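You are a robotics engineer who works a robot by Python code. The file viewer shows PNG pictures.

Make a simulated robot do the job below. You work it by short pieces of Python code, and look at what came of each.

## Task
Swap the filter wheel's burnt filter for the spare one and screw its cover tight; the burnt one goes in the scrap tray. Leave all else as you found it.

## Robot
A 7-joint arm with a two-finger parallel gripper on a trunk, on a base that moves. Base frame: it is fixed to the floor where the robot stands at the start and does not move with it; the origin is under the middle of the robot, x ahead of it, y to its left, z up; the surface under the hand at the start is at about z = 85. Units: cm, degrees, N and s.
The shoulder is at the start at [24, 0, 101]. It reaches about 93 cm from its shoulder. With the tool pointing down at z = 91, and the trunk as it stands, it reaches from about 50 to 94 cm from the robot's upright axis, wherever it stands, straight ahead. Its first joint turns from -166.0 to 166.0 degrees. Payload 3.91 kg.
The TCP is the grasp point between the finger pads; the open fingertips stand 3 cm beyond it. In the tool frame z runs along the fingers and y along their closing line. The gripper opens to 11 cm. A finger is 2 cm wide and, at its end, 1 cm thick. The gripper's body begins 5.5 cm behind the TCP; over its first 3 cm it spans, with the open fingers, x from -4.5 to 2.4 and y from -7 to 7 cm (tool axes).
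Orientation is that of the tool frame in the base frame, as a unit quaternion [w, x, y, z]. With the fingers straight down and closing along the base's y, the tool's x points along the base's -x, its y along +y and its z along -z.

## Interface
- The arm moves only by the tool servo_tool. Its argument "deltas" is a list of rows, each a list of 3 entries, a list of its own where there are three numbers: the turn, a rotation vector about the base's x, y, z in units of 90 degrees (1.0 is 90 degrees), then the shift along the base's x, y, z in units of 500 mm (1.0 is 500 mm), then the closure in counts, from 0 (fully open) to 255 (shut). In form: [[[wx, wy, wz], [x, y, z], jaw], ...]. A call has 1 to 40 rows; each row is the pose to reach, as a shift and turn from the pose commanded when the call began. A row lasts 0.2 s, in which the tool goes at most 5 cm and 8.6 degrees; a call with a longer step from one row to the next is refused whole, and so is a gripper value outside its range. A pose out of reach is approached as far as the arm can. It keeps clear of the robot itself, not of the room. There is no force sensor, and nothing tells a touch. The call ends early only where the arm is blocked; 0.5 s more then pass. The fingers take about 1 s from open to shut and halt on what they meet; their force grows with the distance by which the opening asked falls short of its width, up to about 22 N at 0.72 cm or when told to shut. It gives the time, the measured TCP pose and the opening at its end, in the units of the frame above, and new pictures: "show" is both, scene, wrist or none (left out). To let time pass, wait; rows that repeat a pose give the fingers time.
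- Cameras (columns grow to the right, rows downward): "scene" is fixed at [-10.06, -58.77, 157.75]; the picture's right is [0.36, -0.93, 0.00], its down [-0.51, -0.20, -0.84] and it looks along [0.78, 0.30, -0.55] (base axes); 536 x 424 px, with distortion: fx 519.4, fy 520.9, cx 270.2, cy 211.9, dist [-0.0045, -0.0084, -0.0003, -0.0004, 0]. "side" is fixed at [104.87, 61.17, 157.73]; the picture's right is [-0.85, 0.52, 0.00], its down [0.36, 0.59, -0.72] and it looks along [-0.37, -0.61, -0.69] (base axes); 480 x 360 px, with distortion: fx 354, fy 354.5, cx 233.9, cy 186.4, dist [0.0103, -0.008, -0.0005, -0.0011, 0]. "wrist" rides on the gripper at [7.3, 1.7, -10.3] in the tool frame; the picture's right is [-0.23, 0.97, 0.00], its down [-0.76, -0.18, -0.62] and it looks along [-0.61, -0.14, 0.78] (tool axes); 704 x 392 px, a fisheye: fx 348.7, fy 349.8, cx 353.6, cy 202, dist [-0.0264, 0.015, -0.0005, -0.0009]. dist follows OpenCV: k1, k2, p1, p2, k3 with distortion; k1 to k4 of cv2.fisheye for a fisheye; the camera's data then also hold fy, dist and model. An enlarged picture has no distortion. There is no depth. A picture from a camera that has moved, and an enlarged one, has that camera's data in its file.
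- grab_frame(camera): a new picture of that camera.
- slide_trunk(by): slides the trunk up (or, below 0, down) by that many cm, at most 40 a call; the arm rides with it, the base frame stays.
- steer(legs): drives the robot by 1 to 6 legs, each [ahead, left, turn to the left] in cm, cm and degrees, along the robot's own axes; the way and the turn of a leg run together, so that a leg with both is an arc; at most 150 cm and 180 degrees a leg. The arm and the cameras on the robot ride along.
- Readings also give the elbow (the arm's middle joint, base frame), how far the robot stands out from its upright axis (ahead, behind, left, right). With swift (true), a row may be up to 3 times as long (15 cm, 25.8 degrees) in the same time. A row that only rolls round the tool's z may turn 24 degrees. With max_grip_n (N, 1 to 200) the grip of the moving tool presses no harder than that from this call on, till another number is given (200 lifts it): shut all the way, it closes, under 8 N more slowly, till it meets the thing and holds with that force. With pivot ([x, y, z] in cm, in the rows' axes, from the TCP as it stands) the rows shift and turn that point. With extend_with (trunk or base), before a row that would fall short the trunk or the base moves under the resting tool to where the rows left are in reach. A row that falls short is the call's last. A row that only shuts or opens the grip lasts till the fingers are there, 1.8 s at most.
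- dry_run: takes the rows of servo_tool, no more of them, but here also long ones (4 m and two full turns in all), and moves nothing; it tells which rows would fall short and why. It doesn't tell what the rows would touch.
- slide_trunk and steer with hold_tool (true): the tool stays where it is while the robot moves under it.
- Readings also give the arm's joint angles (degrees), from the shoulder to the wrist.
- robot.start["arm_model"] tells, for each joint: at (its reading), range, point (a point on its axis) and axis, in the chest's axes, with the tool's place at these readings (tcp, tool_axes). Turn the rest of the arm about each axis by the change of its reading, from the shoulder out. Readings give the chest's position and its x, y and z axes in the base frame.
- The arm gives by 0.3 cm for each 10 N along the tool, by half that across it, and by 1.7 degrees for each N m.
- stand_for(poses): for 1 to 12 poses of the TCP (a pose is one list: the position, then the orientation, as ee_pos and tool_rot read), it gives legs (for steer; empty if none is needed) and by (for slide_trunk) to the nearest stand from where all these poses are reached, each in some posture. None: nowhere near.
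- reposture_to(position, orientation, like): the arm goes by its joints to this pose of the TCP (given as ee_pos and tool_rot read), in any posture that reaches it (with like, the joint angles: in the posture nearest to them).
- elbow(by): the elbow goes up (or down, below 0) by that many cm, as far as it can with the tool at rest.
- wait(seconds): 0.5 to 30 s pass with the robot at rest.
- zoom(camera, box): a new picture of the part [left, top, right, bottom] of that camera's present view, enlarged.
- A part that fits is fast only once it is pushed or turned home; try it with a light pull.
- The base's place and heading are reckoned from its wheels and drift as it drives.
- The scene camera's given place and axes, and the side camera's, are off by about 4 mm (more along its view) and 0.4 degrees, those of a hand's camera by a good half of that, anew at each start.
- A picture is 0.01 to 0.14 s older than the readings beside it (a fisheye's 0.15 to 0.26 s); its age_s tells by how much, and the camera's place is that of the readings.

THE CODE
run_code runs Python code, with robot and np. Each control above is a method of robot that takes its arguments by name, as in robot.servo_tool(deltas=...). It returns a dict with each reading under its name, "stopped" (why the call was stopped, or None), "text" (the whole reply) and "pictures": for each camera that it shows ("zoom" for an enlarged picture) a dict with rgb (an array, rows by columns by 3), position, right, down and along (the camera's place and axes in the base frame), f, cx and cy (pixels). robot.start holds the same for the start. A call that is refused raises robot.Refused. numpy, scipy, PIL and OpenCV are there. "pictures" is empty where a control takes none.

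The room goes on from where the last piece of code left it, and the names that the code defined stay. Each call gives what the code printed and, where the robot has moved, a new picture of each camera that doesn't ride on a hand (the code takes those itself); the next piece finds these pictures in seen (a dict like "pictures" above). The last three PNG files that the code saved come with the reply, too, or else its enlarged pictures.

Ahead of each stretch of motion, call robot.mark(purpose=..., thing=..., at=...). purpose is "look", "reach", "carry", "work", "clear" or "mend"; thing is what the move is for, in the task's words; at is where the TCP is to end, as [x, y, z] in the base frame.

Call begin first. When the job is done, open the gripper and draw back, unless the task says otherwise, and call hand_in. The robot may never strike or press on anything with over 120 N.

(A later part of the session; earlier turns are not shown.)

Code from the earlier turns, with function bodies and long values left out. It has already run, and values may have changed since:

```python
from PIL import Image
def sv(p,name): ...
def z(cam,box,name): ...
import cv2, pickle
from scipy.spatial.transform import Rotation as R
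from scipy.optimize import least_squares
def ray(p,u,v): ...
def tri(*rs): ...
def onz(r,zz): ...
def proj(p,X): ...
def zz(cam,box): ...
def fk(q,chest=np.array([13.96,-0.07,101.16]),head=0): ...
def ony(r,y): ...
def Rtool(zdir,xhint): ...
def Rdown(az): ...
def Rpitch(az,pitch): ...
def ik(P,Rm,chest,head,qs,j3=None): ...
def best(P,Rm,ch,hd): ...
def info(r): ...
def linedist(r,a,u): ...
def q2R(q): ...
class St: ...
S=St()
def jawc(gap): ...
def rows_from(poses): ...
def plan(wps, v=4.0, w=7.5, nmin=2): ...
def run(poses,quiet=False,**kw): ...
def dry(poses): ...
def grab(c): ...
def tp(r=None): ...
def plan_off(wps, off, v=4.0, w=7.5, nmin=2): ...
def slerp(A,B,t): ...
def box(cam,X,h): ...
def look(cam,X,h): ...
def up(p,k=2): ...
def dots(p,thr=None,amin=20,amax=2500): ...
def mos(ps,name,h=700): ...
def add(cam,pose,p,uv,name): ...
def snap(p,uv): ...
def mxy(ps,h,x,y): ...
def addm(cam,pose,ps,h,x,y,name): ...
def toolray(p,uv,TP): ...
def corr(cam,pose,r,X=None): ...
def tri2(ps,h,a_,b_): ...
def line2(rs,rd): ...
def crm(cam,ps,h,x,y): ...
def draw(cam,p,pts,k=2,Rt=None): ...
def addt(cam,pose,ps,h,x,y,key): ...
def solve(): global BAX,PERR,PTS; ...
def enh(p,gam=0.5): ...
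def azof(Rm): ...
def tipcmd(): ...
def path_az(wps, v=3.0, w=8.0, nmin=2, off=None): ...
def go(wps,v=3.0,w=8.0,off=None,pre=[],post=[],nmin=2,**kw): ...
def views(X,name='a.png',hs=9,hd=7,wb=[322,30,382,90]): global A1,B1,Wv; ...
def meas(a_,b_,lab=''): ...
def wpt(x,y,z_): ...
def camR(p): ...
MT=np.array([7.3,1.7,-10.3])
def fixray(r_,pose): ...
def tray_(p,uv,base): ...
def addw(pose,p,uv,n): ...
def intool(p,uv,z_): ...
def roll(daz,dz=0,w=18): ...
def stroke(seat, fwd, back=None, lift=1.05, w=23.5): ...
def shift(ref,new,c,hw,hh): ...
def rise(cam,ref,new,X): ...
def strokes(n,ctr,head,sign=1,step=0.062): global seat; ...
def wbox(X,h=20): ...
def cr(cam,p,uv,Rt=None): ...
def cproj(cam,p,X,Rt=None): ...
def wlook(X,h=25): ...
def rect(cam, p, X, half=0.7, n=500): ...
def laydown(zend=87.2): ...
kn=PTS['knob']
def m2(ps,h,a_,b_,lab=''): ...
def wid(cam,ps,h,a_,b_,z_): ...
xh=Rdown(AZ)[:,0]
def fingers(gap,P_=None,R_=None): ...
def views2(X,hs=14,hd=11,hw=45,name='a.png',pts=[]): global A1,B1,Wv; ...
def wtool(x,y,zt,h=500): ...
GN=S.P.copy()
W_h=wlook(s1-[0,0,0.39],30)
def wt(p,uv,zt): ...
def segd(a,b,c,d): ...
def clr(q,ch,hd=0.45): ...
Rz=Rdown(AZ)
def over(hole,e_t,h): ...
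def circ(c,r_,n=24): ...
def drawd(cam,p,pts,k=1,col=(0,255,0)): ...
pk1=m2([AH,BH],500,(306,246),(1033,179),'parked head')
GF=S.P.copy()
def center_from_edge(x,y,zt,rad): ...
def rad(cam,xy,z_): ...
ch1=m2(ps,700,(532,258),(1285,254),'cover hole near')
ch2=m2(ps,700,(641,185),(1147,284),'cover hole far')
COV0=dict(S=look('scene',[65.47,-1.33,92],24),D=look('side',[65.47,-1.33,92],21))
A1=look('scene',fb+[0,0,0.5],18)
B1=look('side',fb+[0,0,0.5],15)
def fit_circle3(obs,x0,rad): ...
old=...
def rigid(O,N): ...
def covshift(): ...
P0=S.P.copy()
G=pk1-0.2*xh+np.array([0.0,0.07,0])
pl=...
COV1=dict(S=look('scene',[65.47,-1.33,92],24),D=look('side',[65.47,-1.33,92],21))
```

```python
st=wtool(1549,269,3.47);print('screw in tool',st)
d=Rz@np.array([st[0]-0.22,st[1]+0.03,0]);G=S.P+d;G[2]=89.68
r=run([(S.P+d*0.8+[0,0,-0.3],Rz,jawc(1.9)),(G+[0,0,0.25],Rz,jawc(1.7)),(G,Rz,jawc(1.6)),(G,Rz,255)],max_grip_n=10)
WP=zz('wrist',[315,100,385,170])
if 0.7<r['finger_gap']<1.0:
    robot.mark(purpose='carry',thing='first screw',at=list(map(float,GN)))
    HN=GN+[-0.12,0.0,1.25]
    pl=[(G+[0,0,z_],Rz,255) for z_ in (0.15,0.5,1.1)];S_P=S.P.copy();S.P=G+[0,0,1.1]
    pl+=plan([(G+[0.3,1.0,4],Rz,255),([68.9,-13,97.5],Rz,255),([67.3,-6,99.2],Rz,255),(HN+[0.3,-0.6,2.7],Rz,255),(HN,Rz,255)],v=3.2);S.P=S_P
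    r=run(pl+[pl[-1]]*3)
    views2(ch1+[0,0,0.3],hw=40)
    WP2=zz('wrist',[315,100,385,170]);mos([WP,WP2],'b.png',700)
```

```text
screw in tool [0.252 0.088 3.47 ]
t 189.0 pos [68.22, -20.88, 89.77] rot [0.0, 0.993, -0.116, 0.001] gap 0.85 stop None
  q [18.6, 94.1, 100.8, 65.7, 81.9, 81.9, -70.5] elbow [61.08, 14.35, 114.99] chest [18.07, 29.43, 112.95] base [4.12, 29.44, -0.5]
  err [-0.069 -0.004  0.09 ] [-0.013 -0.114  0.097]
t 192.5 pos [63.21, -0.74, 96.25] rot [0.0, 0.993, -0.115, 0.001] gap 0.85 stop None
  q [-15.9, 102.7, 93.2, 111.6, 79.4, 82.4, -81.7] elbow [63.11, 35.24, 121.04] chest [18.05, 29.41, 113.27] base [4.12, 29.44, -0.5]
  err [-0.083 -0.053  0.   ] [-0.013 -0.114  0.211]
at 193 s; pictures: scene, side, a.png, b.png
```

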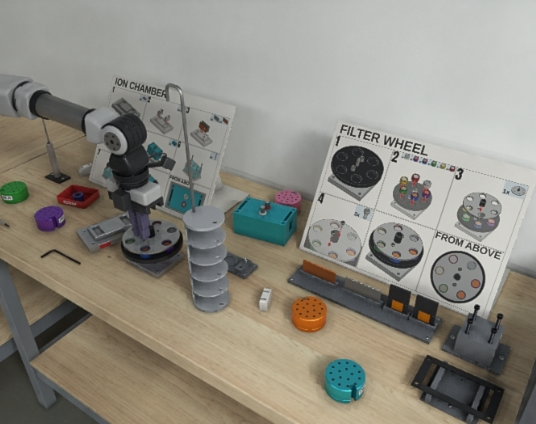

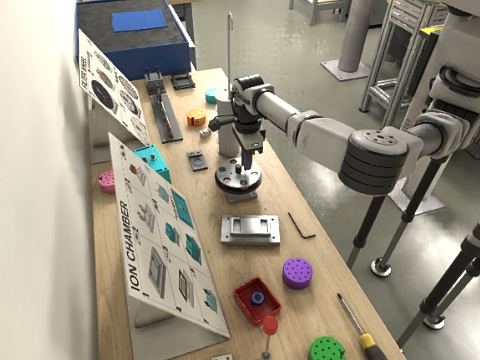

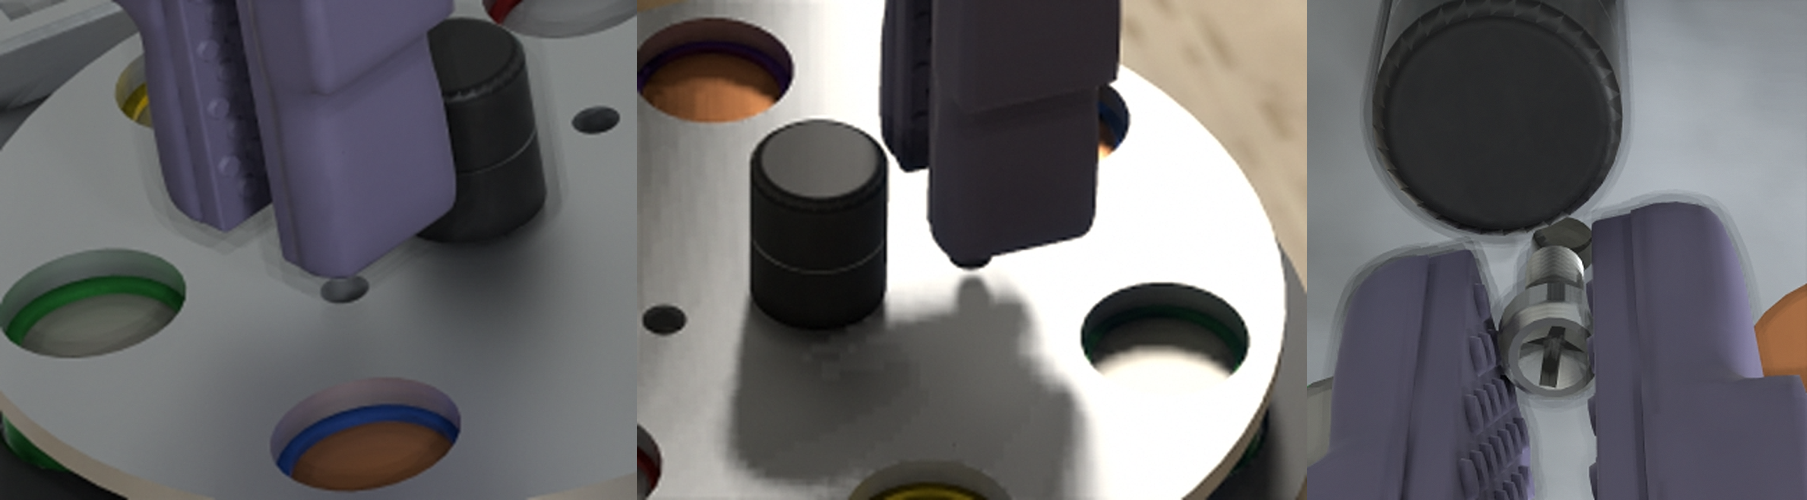

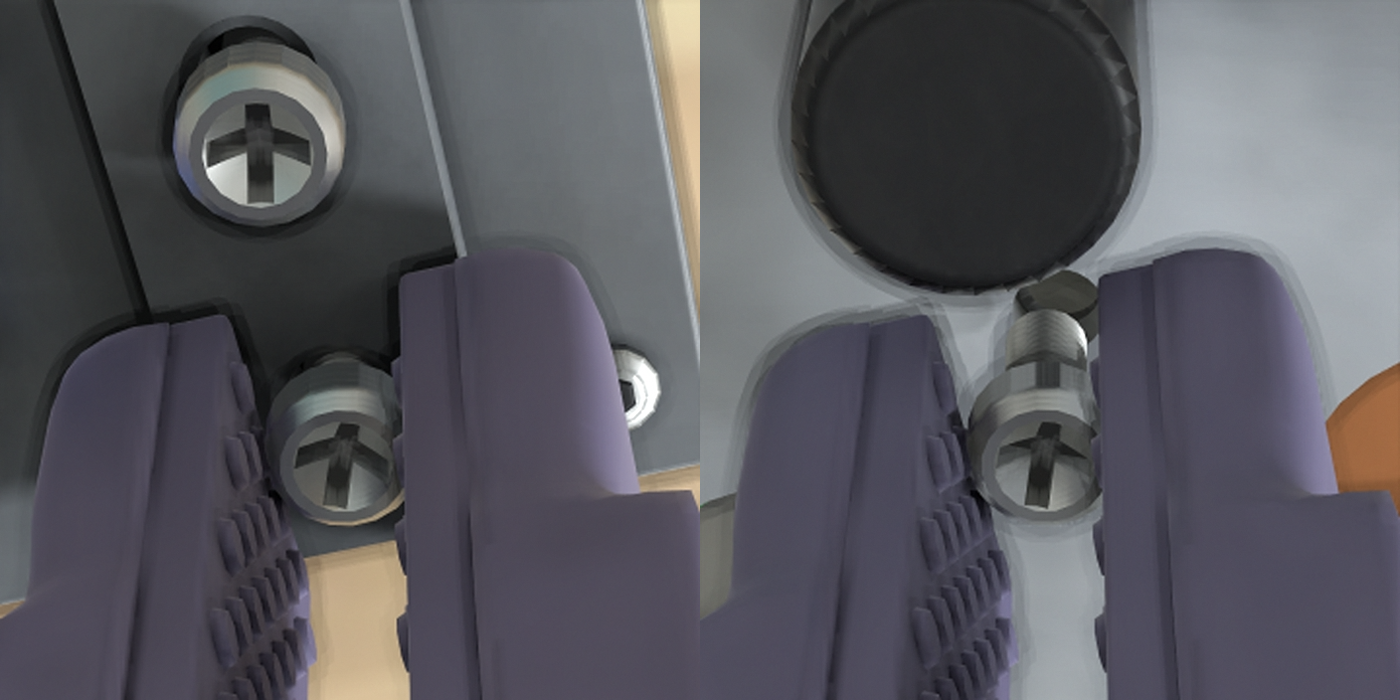

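```python
def cfe(p,uv,zt,rad):
    e=wt(p,uv,zt);c=MT[:2]+BAX[:2]-e[:2];c/=np.linalg.norm(c);return e-np.array([c[0],c[1],0])*rad
k=704/700
ec=cfe(WP2,(348*k,309*k),3.84,0.245);hd=wt(WP2,(343*k,466*k),2.46)
for zt in (4.3,4.4,4.5):
    hc=cfe(WP2,(360*k,269*k),zt,0.285)
    pts=np.array([wt(WP2,(x*k,y*k),zt-2.07) for x,y in[(91,125),(441,125),(275,295),(130,235),(405,230)]])
    s_=least_squares(lambda x:np.linalg.norm(pts[:,:2]-x[:2],axis=1)-x[2],[2,0,0.9]);print(zt,'hole',hc,'knob',s_.x)
print('end',ec,'head',hd)
pts=np.array([wt(W_h,xy,99.1-94.0) for xy in[(120,200),(423,200),(272,348),(272,46)]])
s_=least_squares(lambda x:np.linalg.norm(pts[:,:2]-x[:2],axis=1)-x[2],[2,0,0.9]);print('ref knob',s_.x,wt(W_h,(353,384),99.1-91.93))
```

```text
4.3 hole [0.182 0.055 4.3  ] knob [2.274 0.062 0.895]
4.4 hole [0.135 0.044 4.4  ] knob [2.233 0.048 0.902]
4.5 hole [0.087 0.032 4.5  ] knob [2.192 0.034 0.909]
end [ 0.202 -0.015  3.84 ] head [ 0.173 -0.04   2.46 ]
ref knob [ 2.102 -0.047  0.907] [ 0.003 -0.064  7.17 ]
at 193 s; pictures: none, as the robot has not moved
```

```python
d=Rz@np.array([-0.03,0.06,0]);P0=S.P.copy()
r=run([(P0+d*k_+[0,0,-z_],Rz,255) for k_,z_ in ((0.7,0.1),(1,0.3),(1,0.4),(1,0.4),(1,0.4))])
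views2(ch1+[0,0,0.3],hw=40)
WP2=zz('wrist',[315,100,385,170]);Image.fromarray(up(WP2,2)[300:1100,300:1100]).save('b.png')
```

```text
t 193.6 pos [63.15, -0.74, 96.01] rot [0.0, 0.993, -0.116, 0.001] gap 0.85 stop None
  q [-15.8, 102.6, 93.5, 111.6, 79.6, 82.2, -81.9] elbow [62.61, 35.61, 120.8] chest [18.05, 29.41, 113.27] base [4.12, 29.44, -0.5]
  err [-0.1   -0.002  0.16 ] [-0.013 -0.114  0.097]
at 194 s; pictures: scene, side, a.png, b.png
```

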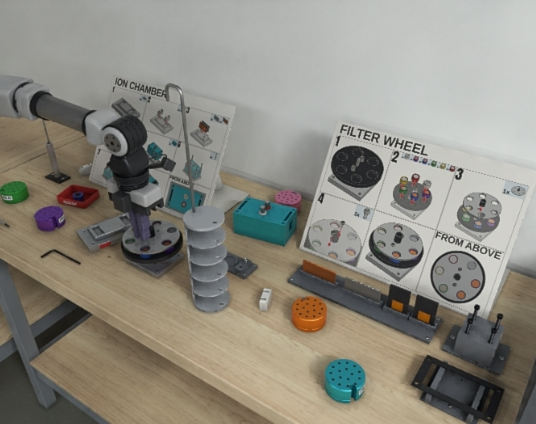

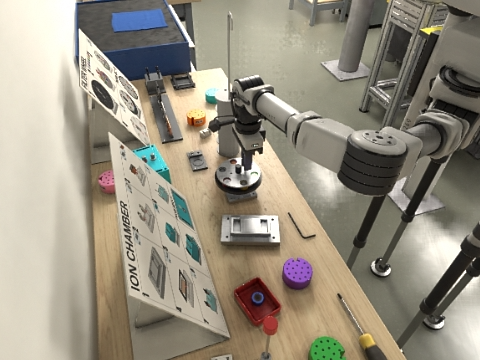

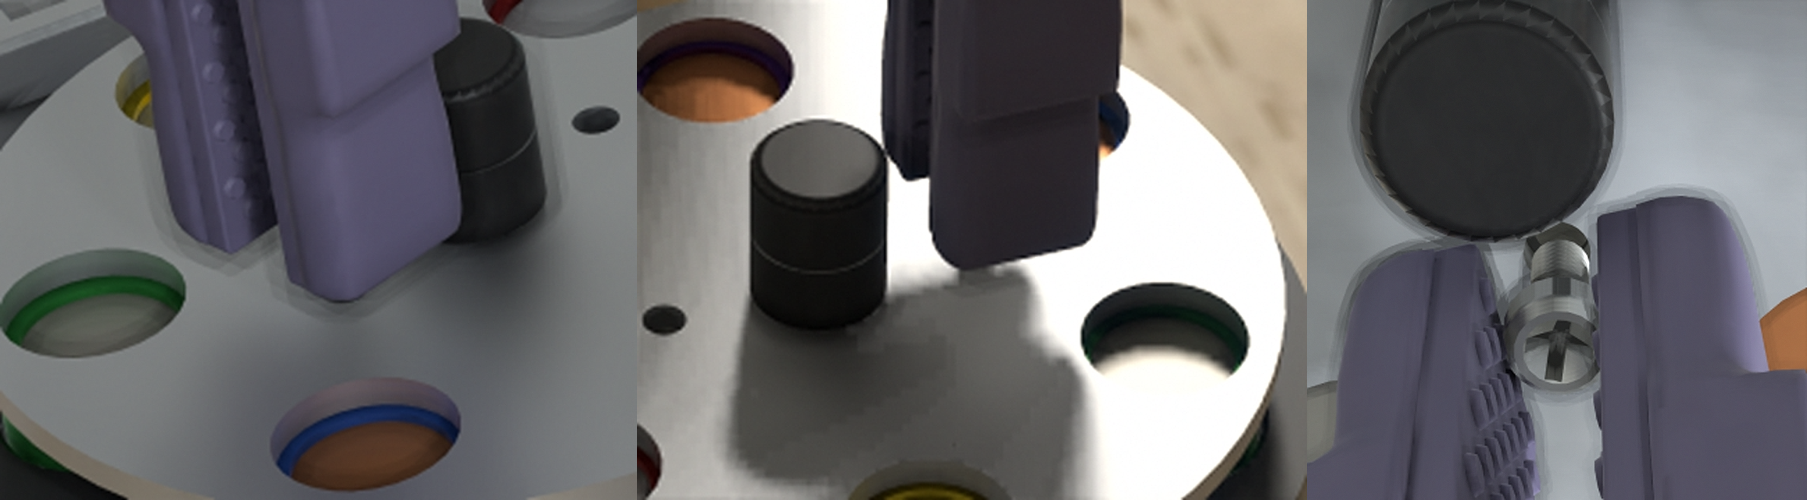

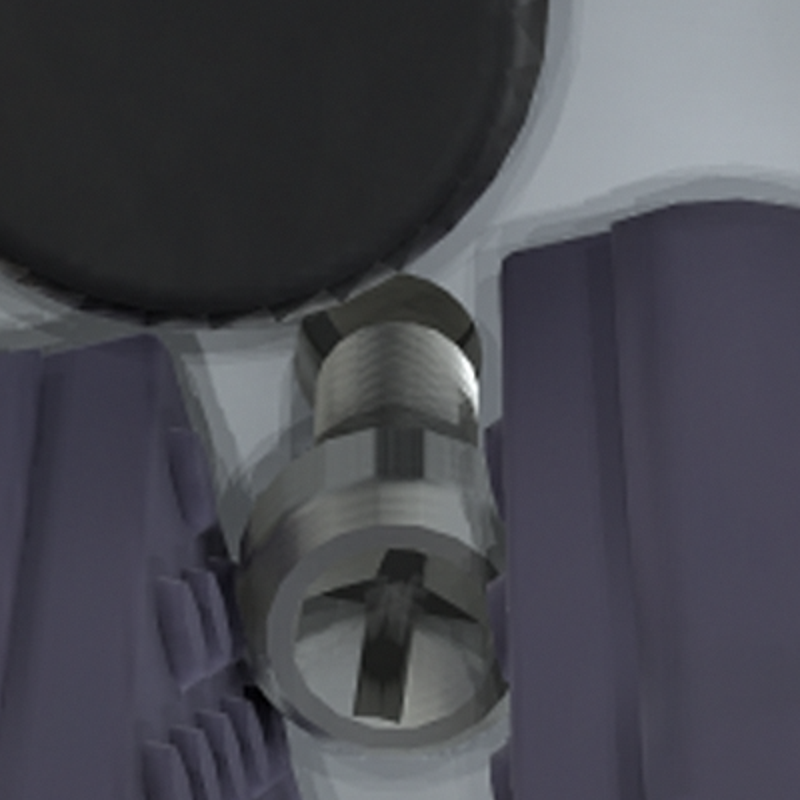

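```python
d=Rz@np.array([0.025,-0.02,0]);P0=S.P.copy()
r=run([(P0+d+[0,0,-z_],Rz,255) for z_ in (0.08,0.22,0.38,0.55,0.7,0.8,0.8,0.8)])
views2(ch1+[0,0,0.3],hw=40)
WP3=zz('wrist',[315,100,385,170]);mos([WP2,WP3],'b.png',700)
```

```text
t 195.3 pos [63.26, -0.82, 95.18] rot [0.001, 0.993, -0.116, 0.001] gap 0.85 stop None
  q [-15.7, 101.9, 94.4, 111.6, 80.5, 81.5, -81.9] elbow [62.8, 35.06, 120.3] chest [18.05, 29.4, 113.27] base [4.12, 29.44, -0.5]
  err [-0.019 -0.095  0.13 ] [-0.127 -0.1    0.097]
at 195 s; pictures: scene, side, a.png, b.png
```

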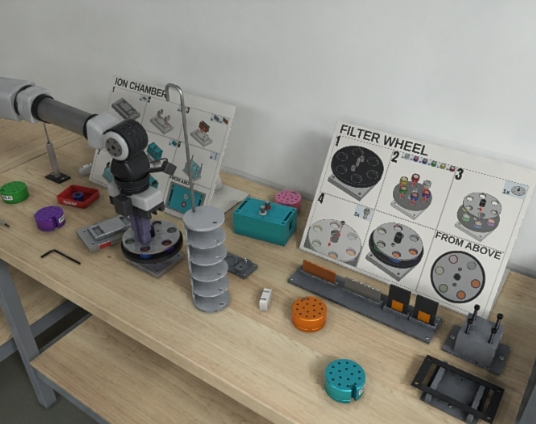

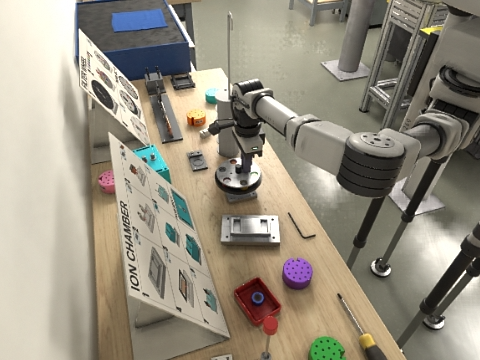

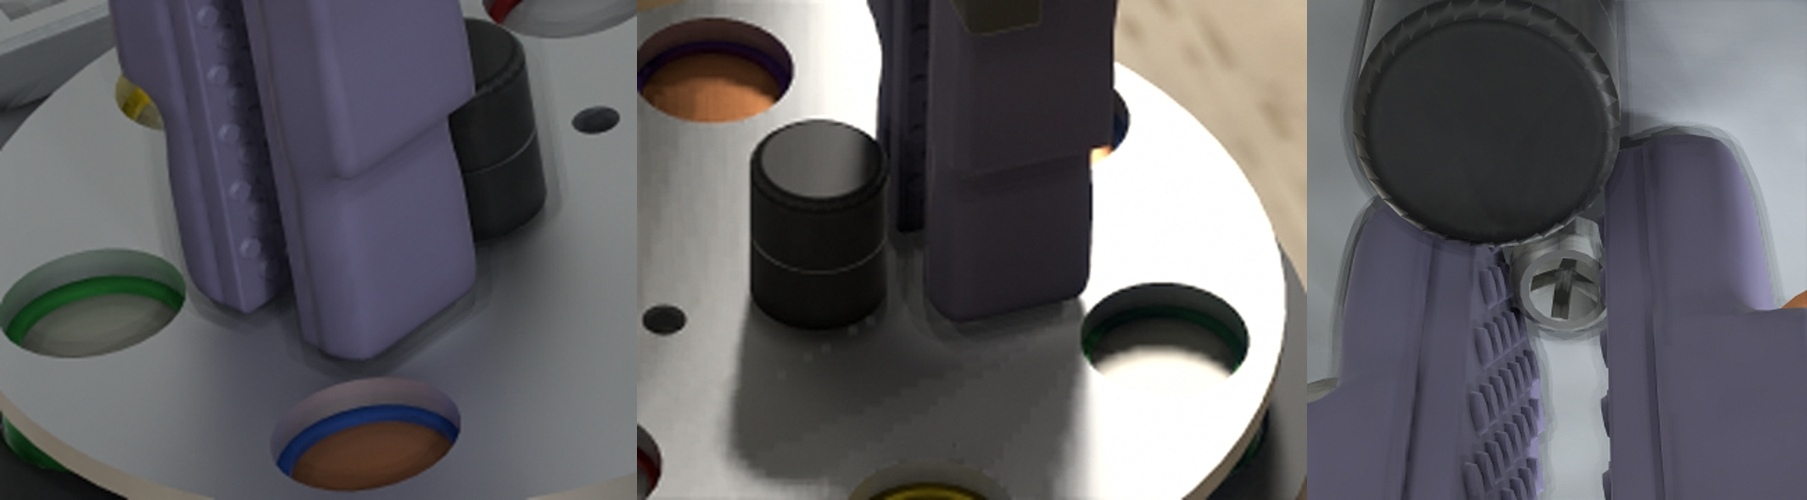

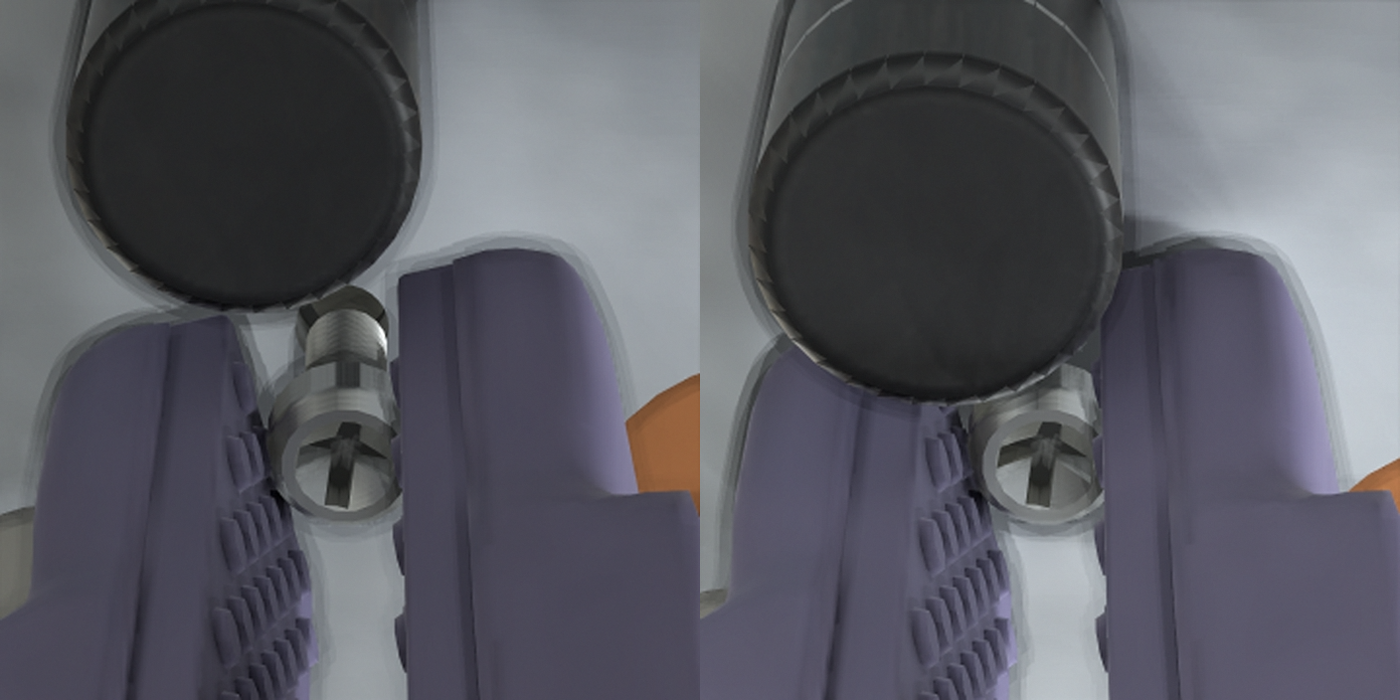

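```python
P0=S.P.copy()
robot.mark(purpose='clear',thing='first screw',at=list(map(float,P0+[0,0,3])))
r=run([(P0,Rz,jawc(1.7))])
pk2=np.array([70.42,-21.3,87.32])
G=pk2+0.22*xh+np.array([0.0,0.02,0]);G[2]=89.68
robot.mark(purpose='reach',thing='second parked screw',at=list(map(float,G)))
pl=plan([(P0+[-0.1,0,1.0],Rz,jawc(1.7)),(P0+[-0.05,-0.1,3.1],Rz,jawc(1.8)),([68.4,-6.5,98.6],Rz,jawc(2.0)),([70.2,-16.5,95.3],Rz,jawc(2.0)),(G+[0,0.2,2.4],Rz,jawc(2.0)),(G+[0,0,1.0],Rz,jawc(2.0))],v=3.2)
r=run(pl+[pl[-1]]*2)
views2(pk2,pts=fingers(2.0)+[pk2])
AW2=look('scene',kn-[0,0,1.3],12);BW2=look('side',kn-[0,0,1.3],10);mos([AW2,BW2],'b.png',700)
```

```text
t 196.1 pos [63.28, -0.8, 95.18] rot [0.001, 0.993, -0.116, 0.001] gap 1.76 stop None
  q [-15.6, 101.9, 94.4, 111.6, 80.5, 81.5, -81.9] elbow [62.8, 35.06, 120.3] chest [18.05, 29.41, 113.27] base [4.12, 29.44, -0.5]
  err [ 0.001 -0.075  0.13 ] [-0.127 -0.1    0.097]
t 199.3 pos [70.61, -21.1, 90.75] rot [0.0, 0.993, -0.116, -0.001] gap 2.42 stop None
  q [20.2, 93.8, 100.1, 59.4, 81.4, 83.3, -65.8] elbow [60.38, 13.48, 114.88] chest [18.05, 29.41, 113.27] base [4.12, 29.44, -0.5]
  err [-0.024  0.231  0.07 ] [0.013 0.114 0.097]
at 199 s; pictures: scene, side, a.png, b.png
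```

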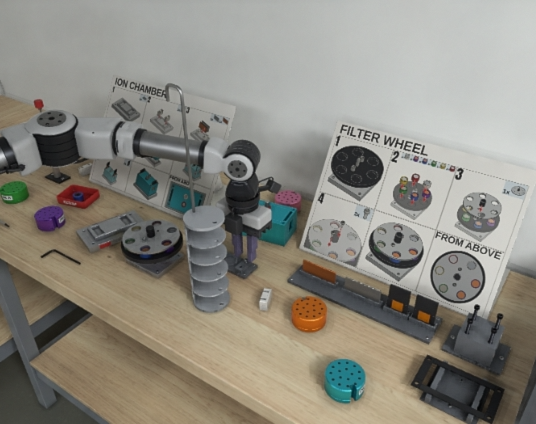

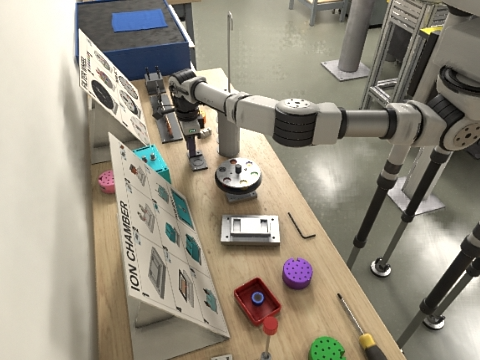

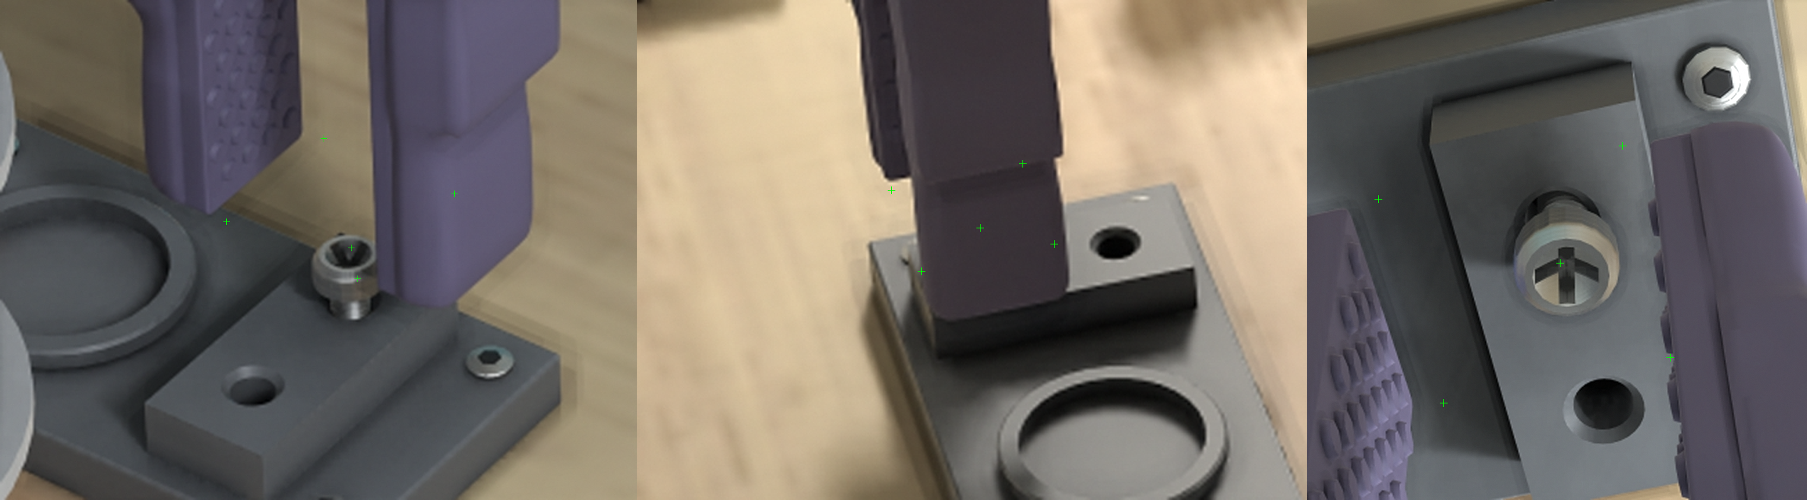

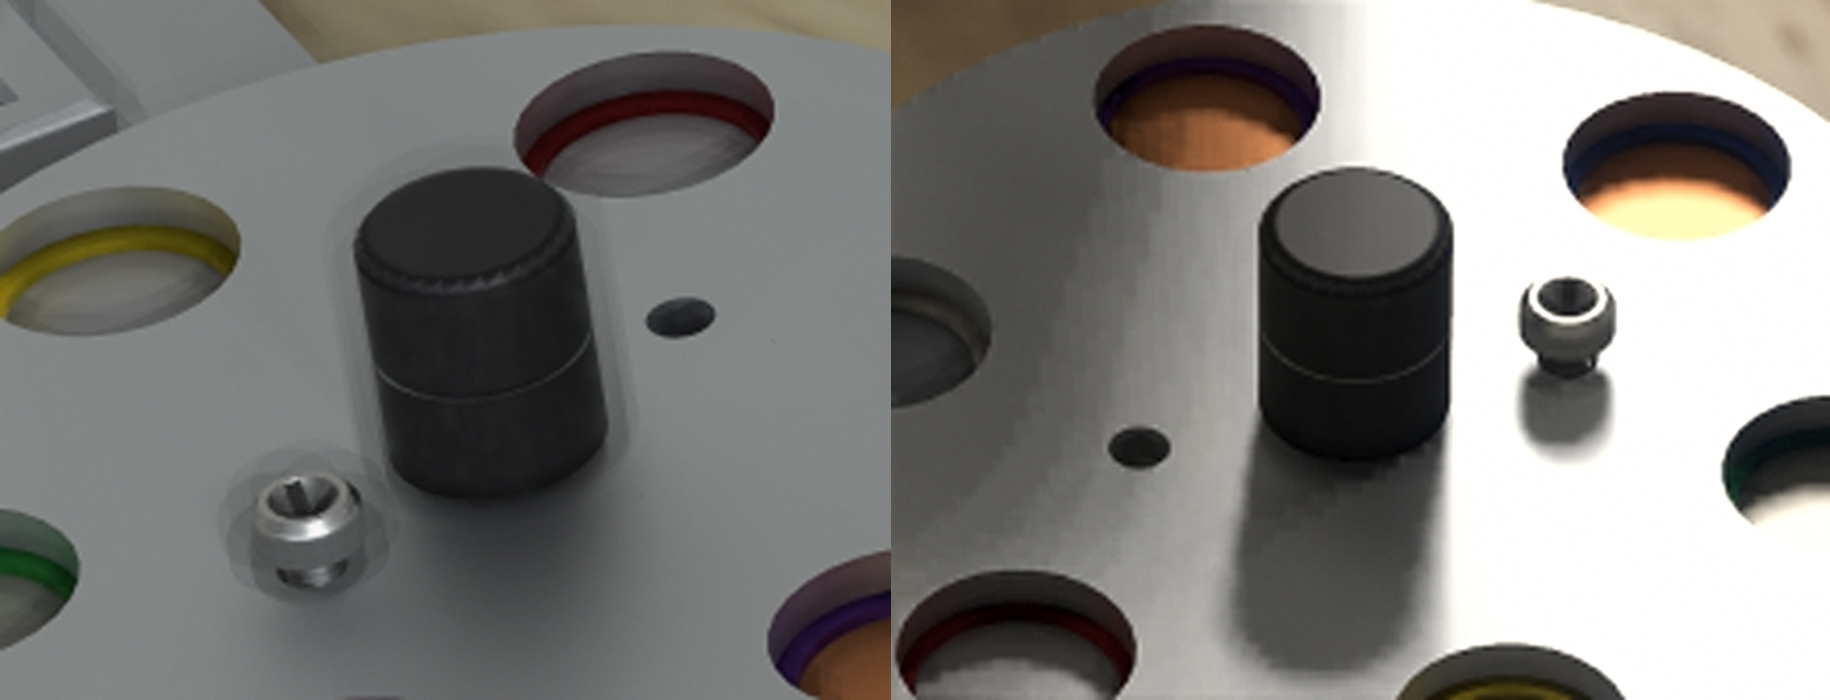

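```python
st=wtool(1567,277,3.47);print('screw in tool',st)
d=Rz@np.array([st[0]+0.27,st[1]+0.03,0]);G=S.P+d;G[2]=89.68
r=run([(S.P+d*0.8+[0,0,-0.3],Rz,jawc(1.9)),(G+[0,0,0.25],Rz,jawc(1.7)),(G,Rz,jawc(1.6)),(G,Rz,255)],max_grip_n=10)
WP=zz('wrist',[315,100,385,170])
if 0.7<r['finger_gap']<1.0:
    robot.mark(purpose='carry',thing='second screw',at=list(map(float,GF)))
    HF=GF+[-0.03,-0.03,1.1]
    pl=[(G+[0,0,z_],Rz,255) for z_ in (0.15,0.5,1.1)];S_P=S.P.copy();S.P=G+[0,0,1.1]
    pl+=plan([(G+[0,1.0,4],Rz,255),([70,-12.5,97.0],Rz,255),([68.9,-5.5,98.4],Rz,255),(HF+[0.25,-0.4,1.8],Rz,255),(HF,Rz,255)],v=3.2);S.P=S_P
    r=run(pl+[pl[-1]]*3)
    views2(ch2+[0,0,0.3],hw=40)
    WP2=zz('wrist',[315,100,385,170]);mos([WP,WP2],'b.png',704)
```

```text
screw in tool [-0.305  0.264  3.47 ]
t 201.4 pos [70.51, -21.63, 89.83] rot [0.0, 0.993, -0.116, -0.001] gap 0.85 stop None
  q [21.2, 93.0, 100.5, 58.1, 81.8, 82.7, -65.6] elbow [60.4, 13.24, 114.55] chest [18.05, 29.41, 113.27] base [4.12, 29.44, -0.5]
  err [-0.022 -0.022  0.15 ] [0.013 0.114 0.097]
t 204.7 pos [67.59, -1.79, 96.27] rot [0.0, 0.993, -0.116, -0.001] gap 0.85 stop None
  q [-13.7, 102.2, 94.3, 102.5, 78.8, 83.4, -74.8] elbow [63.17, 34.23, 120.48] chest [18.07, 29.42, 113.05] base [4.12, 29.44, -0.5]
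  err [-0.1   -0.018  0.17 ] [0.013 0.114 0.097]
at 205 s; pictures: scene, side, a.png, b.png
```

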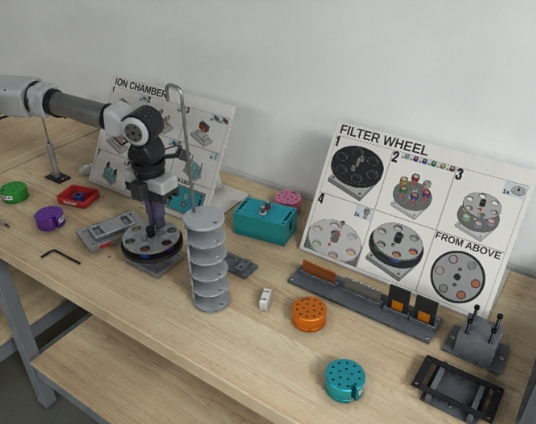

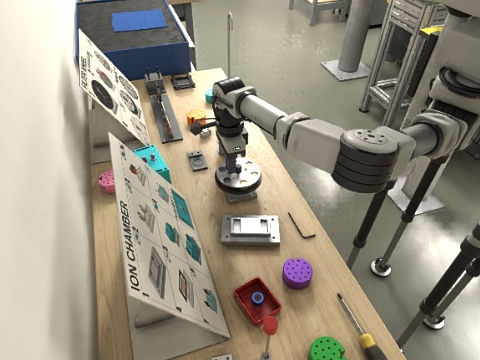

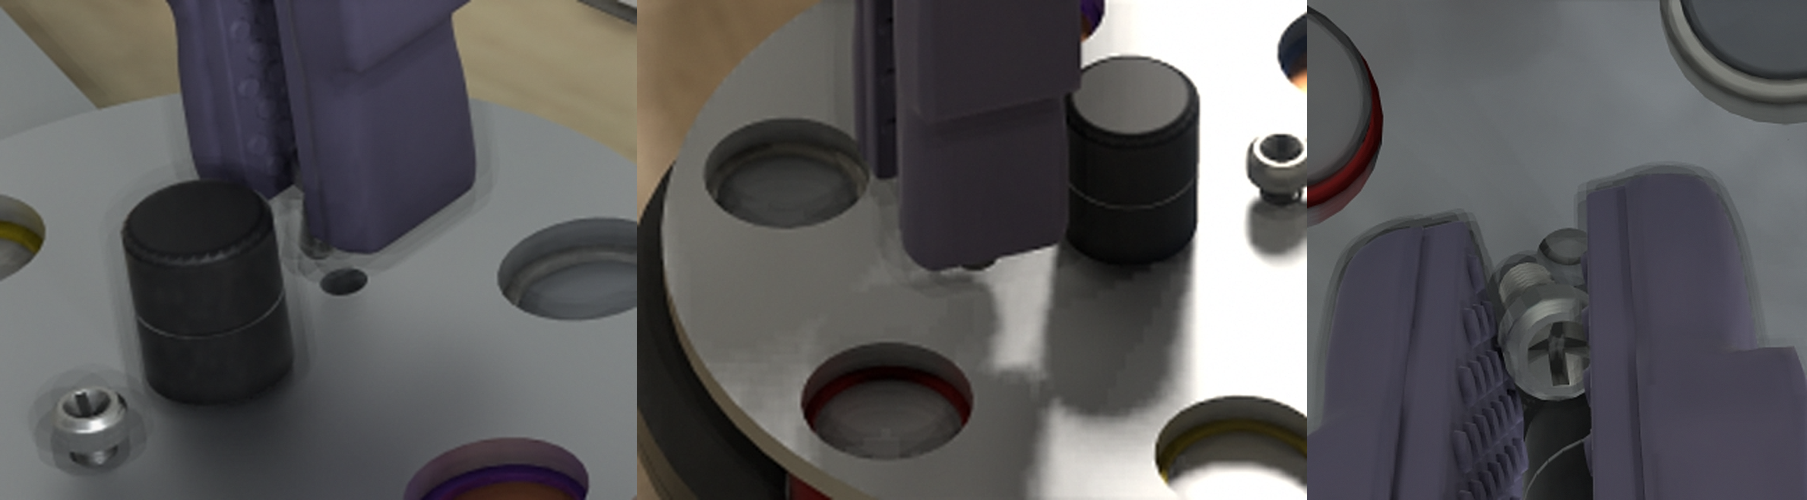

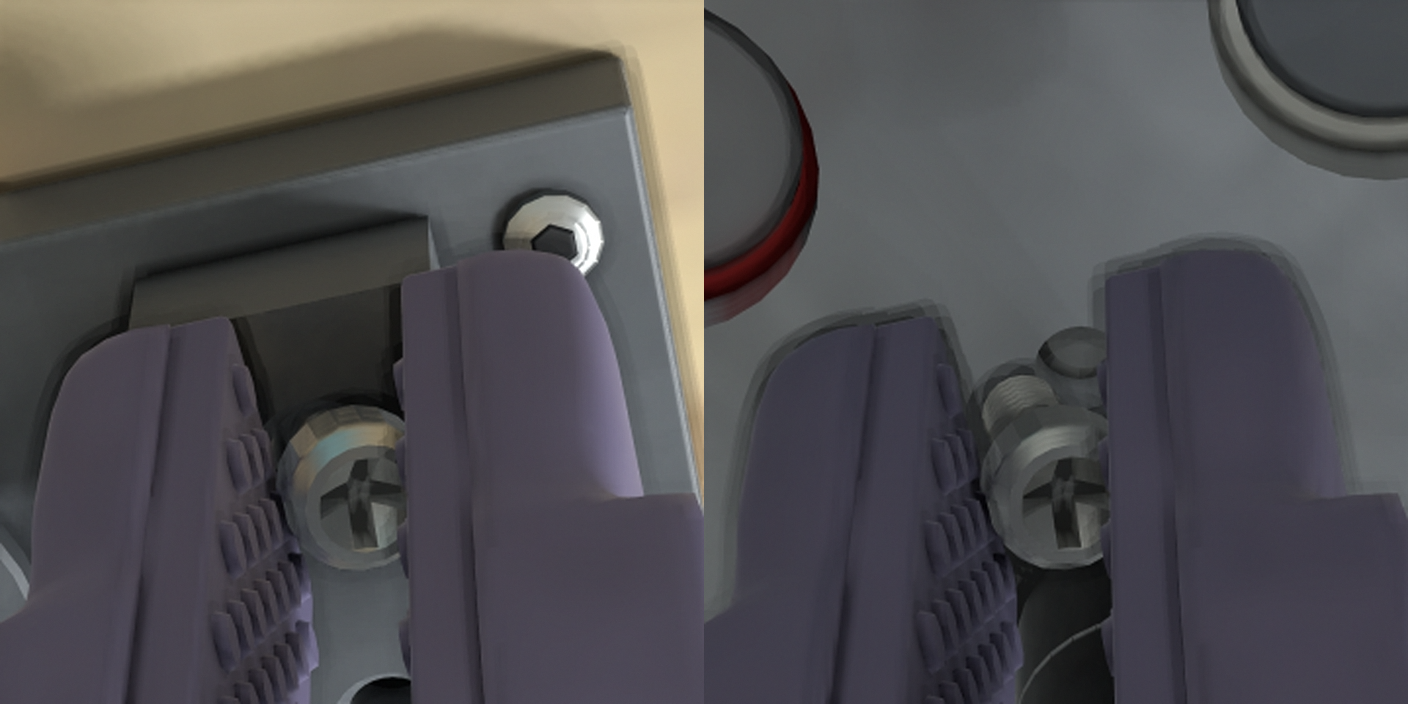

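```python
hd=wt(WP2,(363,504),2.46);ec=wt(WP2,(318,412),3.80);ax_=(ec-hd)/np.linalg.norm(ec-hd)
hc=cfe(WP2,(375,326),4.3,0.285);print(hd,ec,ax_,np.degrees(np.arcsin(ax_[:2])),'hole',hc)
Pm,Rm=tp()
print('scene end',cproj('s',A1,Pm+Rm@ec)*500/421,'seen about (317,250)')
Image.fromarray(drawd('w',WP2,[Pm+Rm@x for x in circ(hc,0.285)+circ(ec,0.245)+circ(hd,0.35)],2)[500:1250,400:1100]).save('a.png')
Image.fromarray(drawd('s',A1,[Pm+Rm@x for x in circ(hc,0.285)+circ(ec,0.245)],3)[450:950,600:1100]).save('b.png')
```

```text
[-0.073  0.006  2.46 ] [-0.157 -0.301  3.8  ] [-0.061 -0.223  0.973] [ -3.47  -12.869] hole [-0.199  0.05   4.3  ]
scene end [315.505 239.469] seen about (317,250)
at 205 s; pictures: a.png, b.png
```

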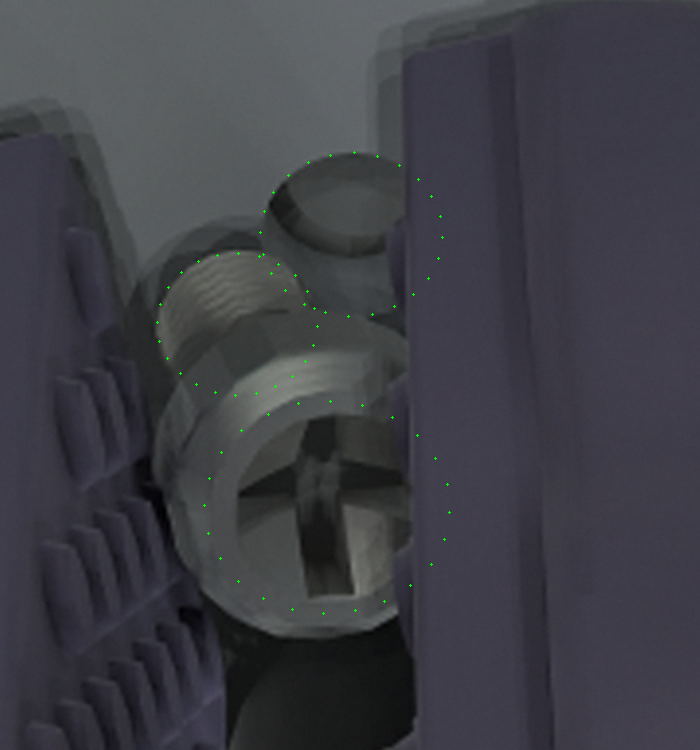

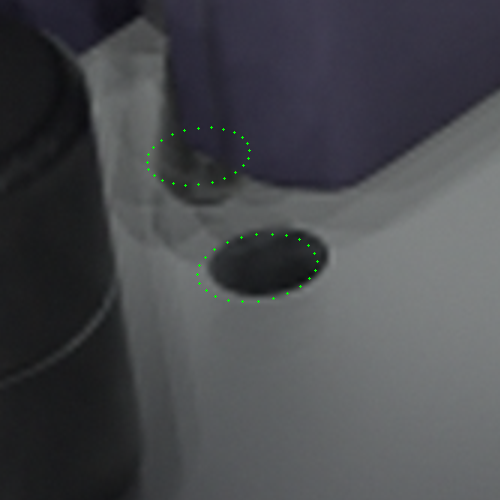

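```python
robot.mark(purpose='mend',thing='second screw',at=list(map(float,GF+[0,0,0.8])))
ec=np.array([-0.19,-0.31,3.87])
Rl=Rz@R.from_euler('x',-11,degrees=True).as_matrix();print(Rl@ax_)
E0=S.P+Rz@ec;E1=S.P+Rz@np.array([hc[0],hc[1],3.87+0.1])
pl=[]
for t in (0.15,0.5,0.85,1,1,1,1):
    R_=slerp(Rz,Rl,t);pl.append((E0+(E1-E0)*t-R_@ec,R_,255))
r=run(pl)
views2(ch2+[0,0,0.3],hw=40,hs=8,hd=8)
WP2=zz('wrist',[315,100,385,170]);Image.fromarray(up(WP2,2)[500:1250,400:1100]).save('b.png')
```

```text
[-0.051  0.046 -0.998]
t 206.2 pos [67.65, -1.4, 96.13] rot [0.095, 0.989, -0.115, -0.012] gap 0.85 stop None
  q [-20.2, 98.1, 91.2, 106.3, 79.2, 76.3, -72.4] elbow [62.9, 38.23, 118.24] chest [18.06, 29.43, 113.05] base [4.12, 29.44, -0.5]
  err [-0.12  -0.004  0.142] [0.038 0.102 0.148]
at 206 s; pictures: scene, side, a.png, b.png
```

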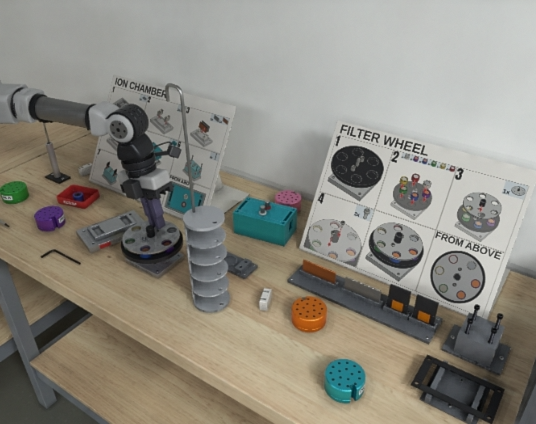

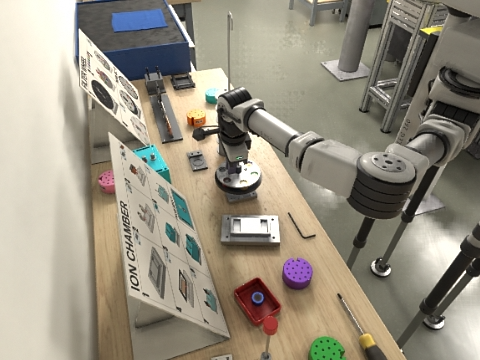

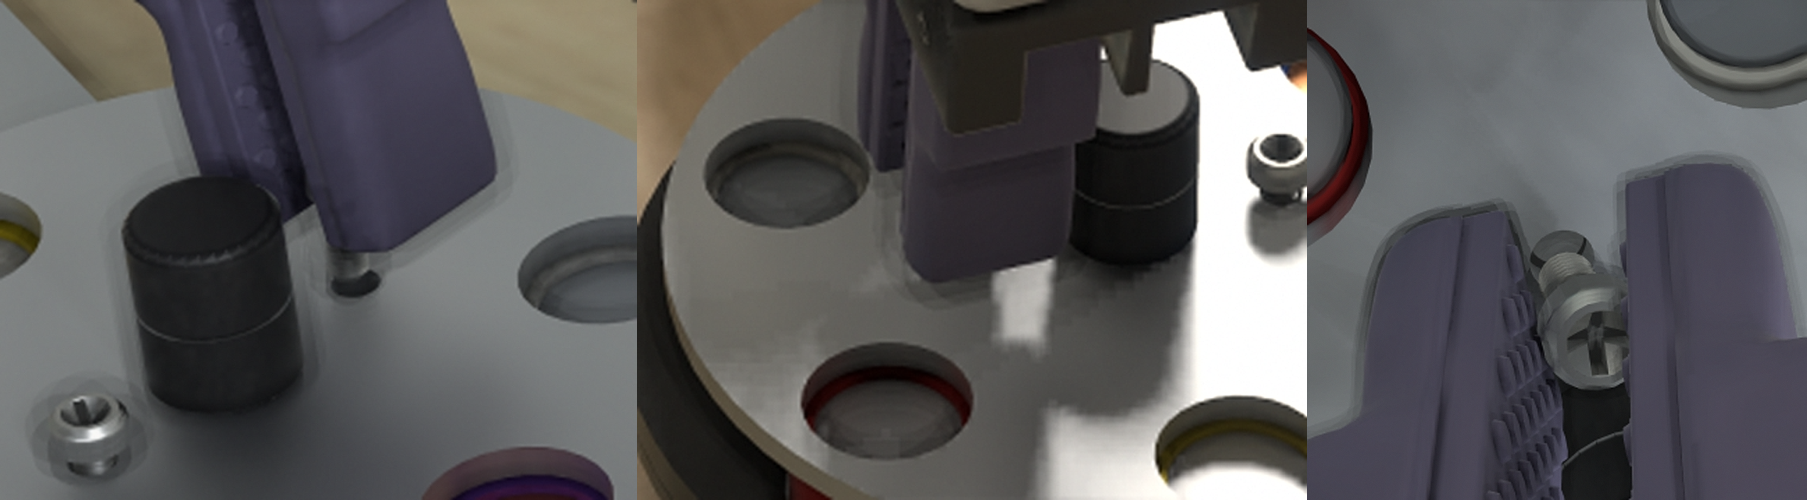

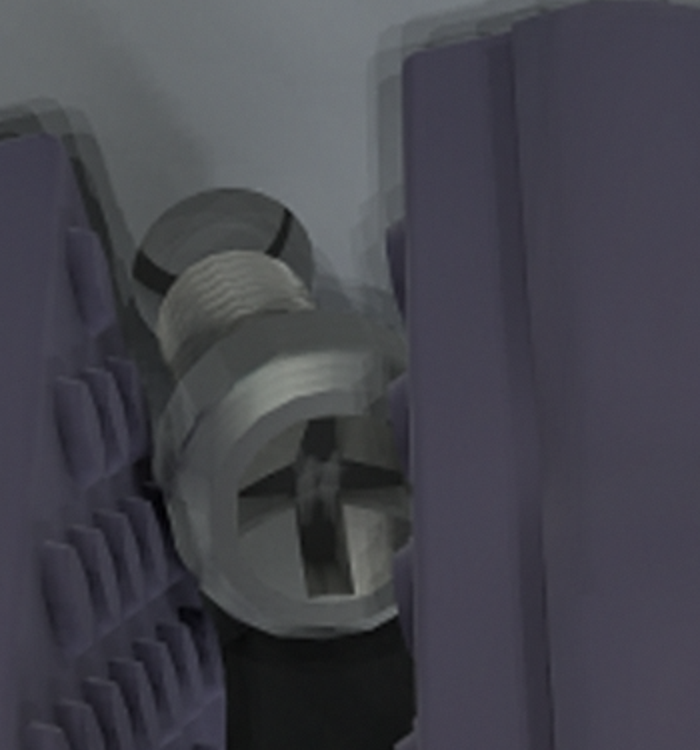

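```python
def crop2uv(x,y): return ((x+400+0.5)/2-0.5,(y+500+0.5)/2-0.5)
hw_=cr('w',WP2,crop2uv(223,272));ew_=cr('w',WP2,crop2uv(237,325))
ps=[A1,B1,Wv]
Hh=tri(hw_,crm('s',ps,500,356,282));Ee=tri(ew_,crm('s',ps,500,352,269));print(Hh,Ee,Ee[0]-Hh[0],Rz.T@(Ee[0]-Hh[0]))
Image.fromarray(cv2.resize(enh(A1,0.7)[190:270,250:350],None,fx=8,fy=8,interpolation=cv2.INTER_CUBIC)).save('a.png')
```

```text
(array([67.41 , -1.818, 92.008]), [0.02, 0.02]) (array([67.355, -1.807, 92.232]), [0.04, 0.04]) [-0.056  0.011  0.224] [-0.057  0.003 -0.224]
at 206 s; pictures: a.png
```

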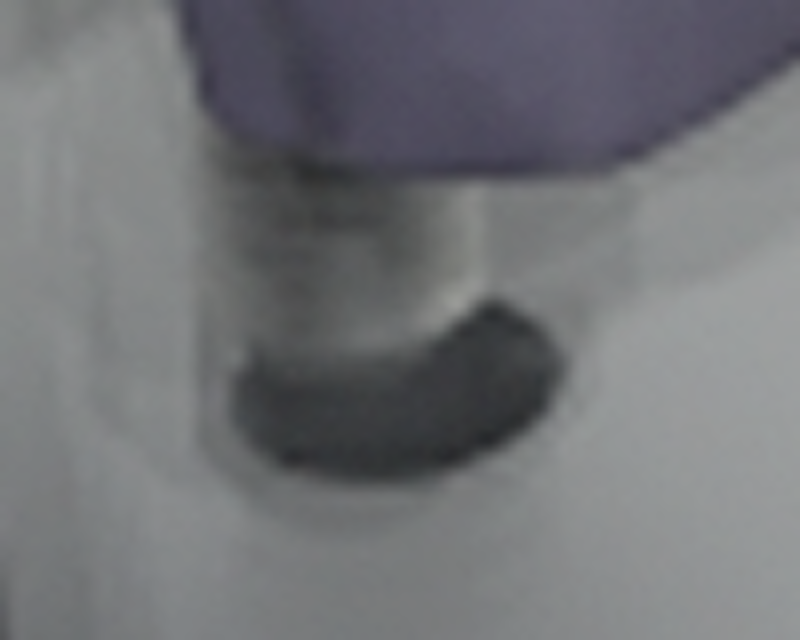

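```python
Ee=tri(ew_,crm('s',ps,500,348.7,265.8));dd=Ee[0]-Hh[0];print(Ee,dd)
d=np.array([-dd[0],-dd[1],0]);P0=S.P.copy();tot=dd[2]+0.52
r=run([(P0+d*k_+[0,0,-tot*z_],Rl,255) for k_,z_ in ((0.8,0.06),(1,0.2),(1,0.4),(1,0.62),(1,0.85),(1,1),(1,1),(1,1))])
views2(ch2+[0,0,0.3],hw=40,hs=8,hd=8)
WP3=zz('wrist',[315,100,385,170]);mos([WP2,WP3],'b.png',704)
```

```text
(array([67.36 , -1.79 , 92.265]), [0.02, 0.02]) [-0.05   0.028  0.257]
t 207.9 pos [67.79, -1.5, 95.28] rot [0.095, 0.989, -0.115, -0.012] gap 0.85 stop None
  q [-20.0, 97.6, 92.0, 106.1, 79.9, 75.8, -72.3] elbow [62.82, 37.61, 117.64] chest [18.06, 29.42, 113.05] base [4.12, 29.44, -0.5]
  err [-0.03  -0.076  0.069] [0.038 0.102 0.148]
at 208 s; pictures: scene, side, a.png, b.png
```

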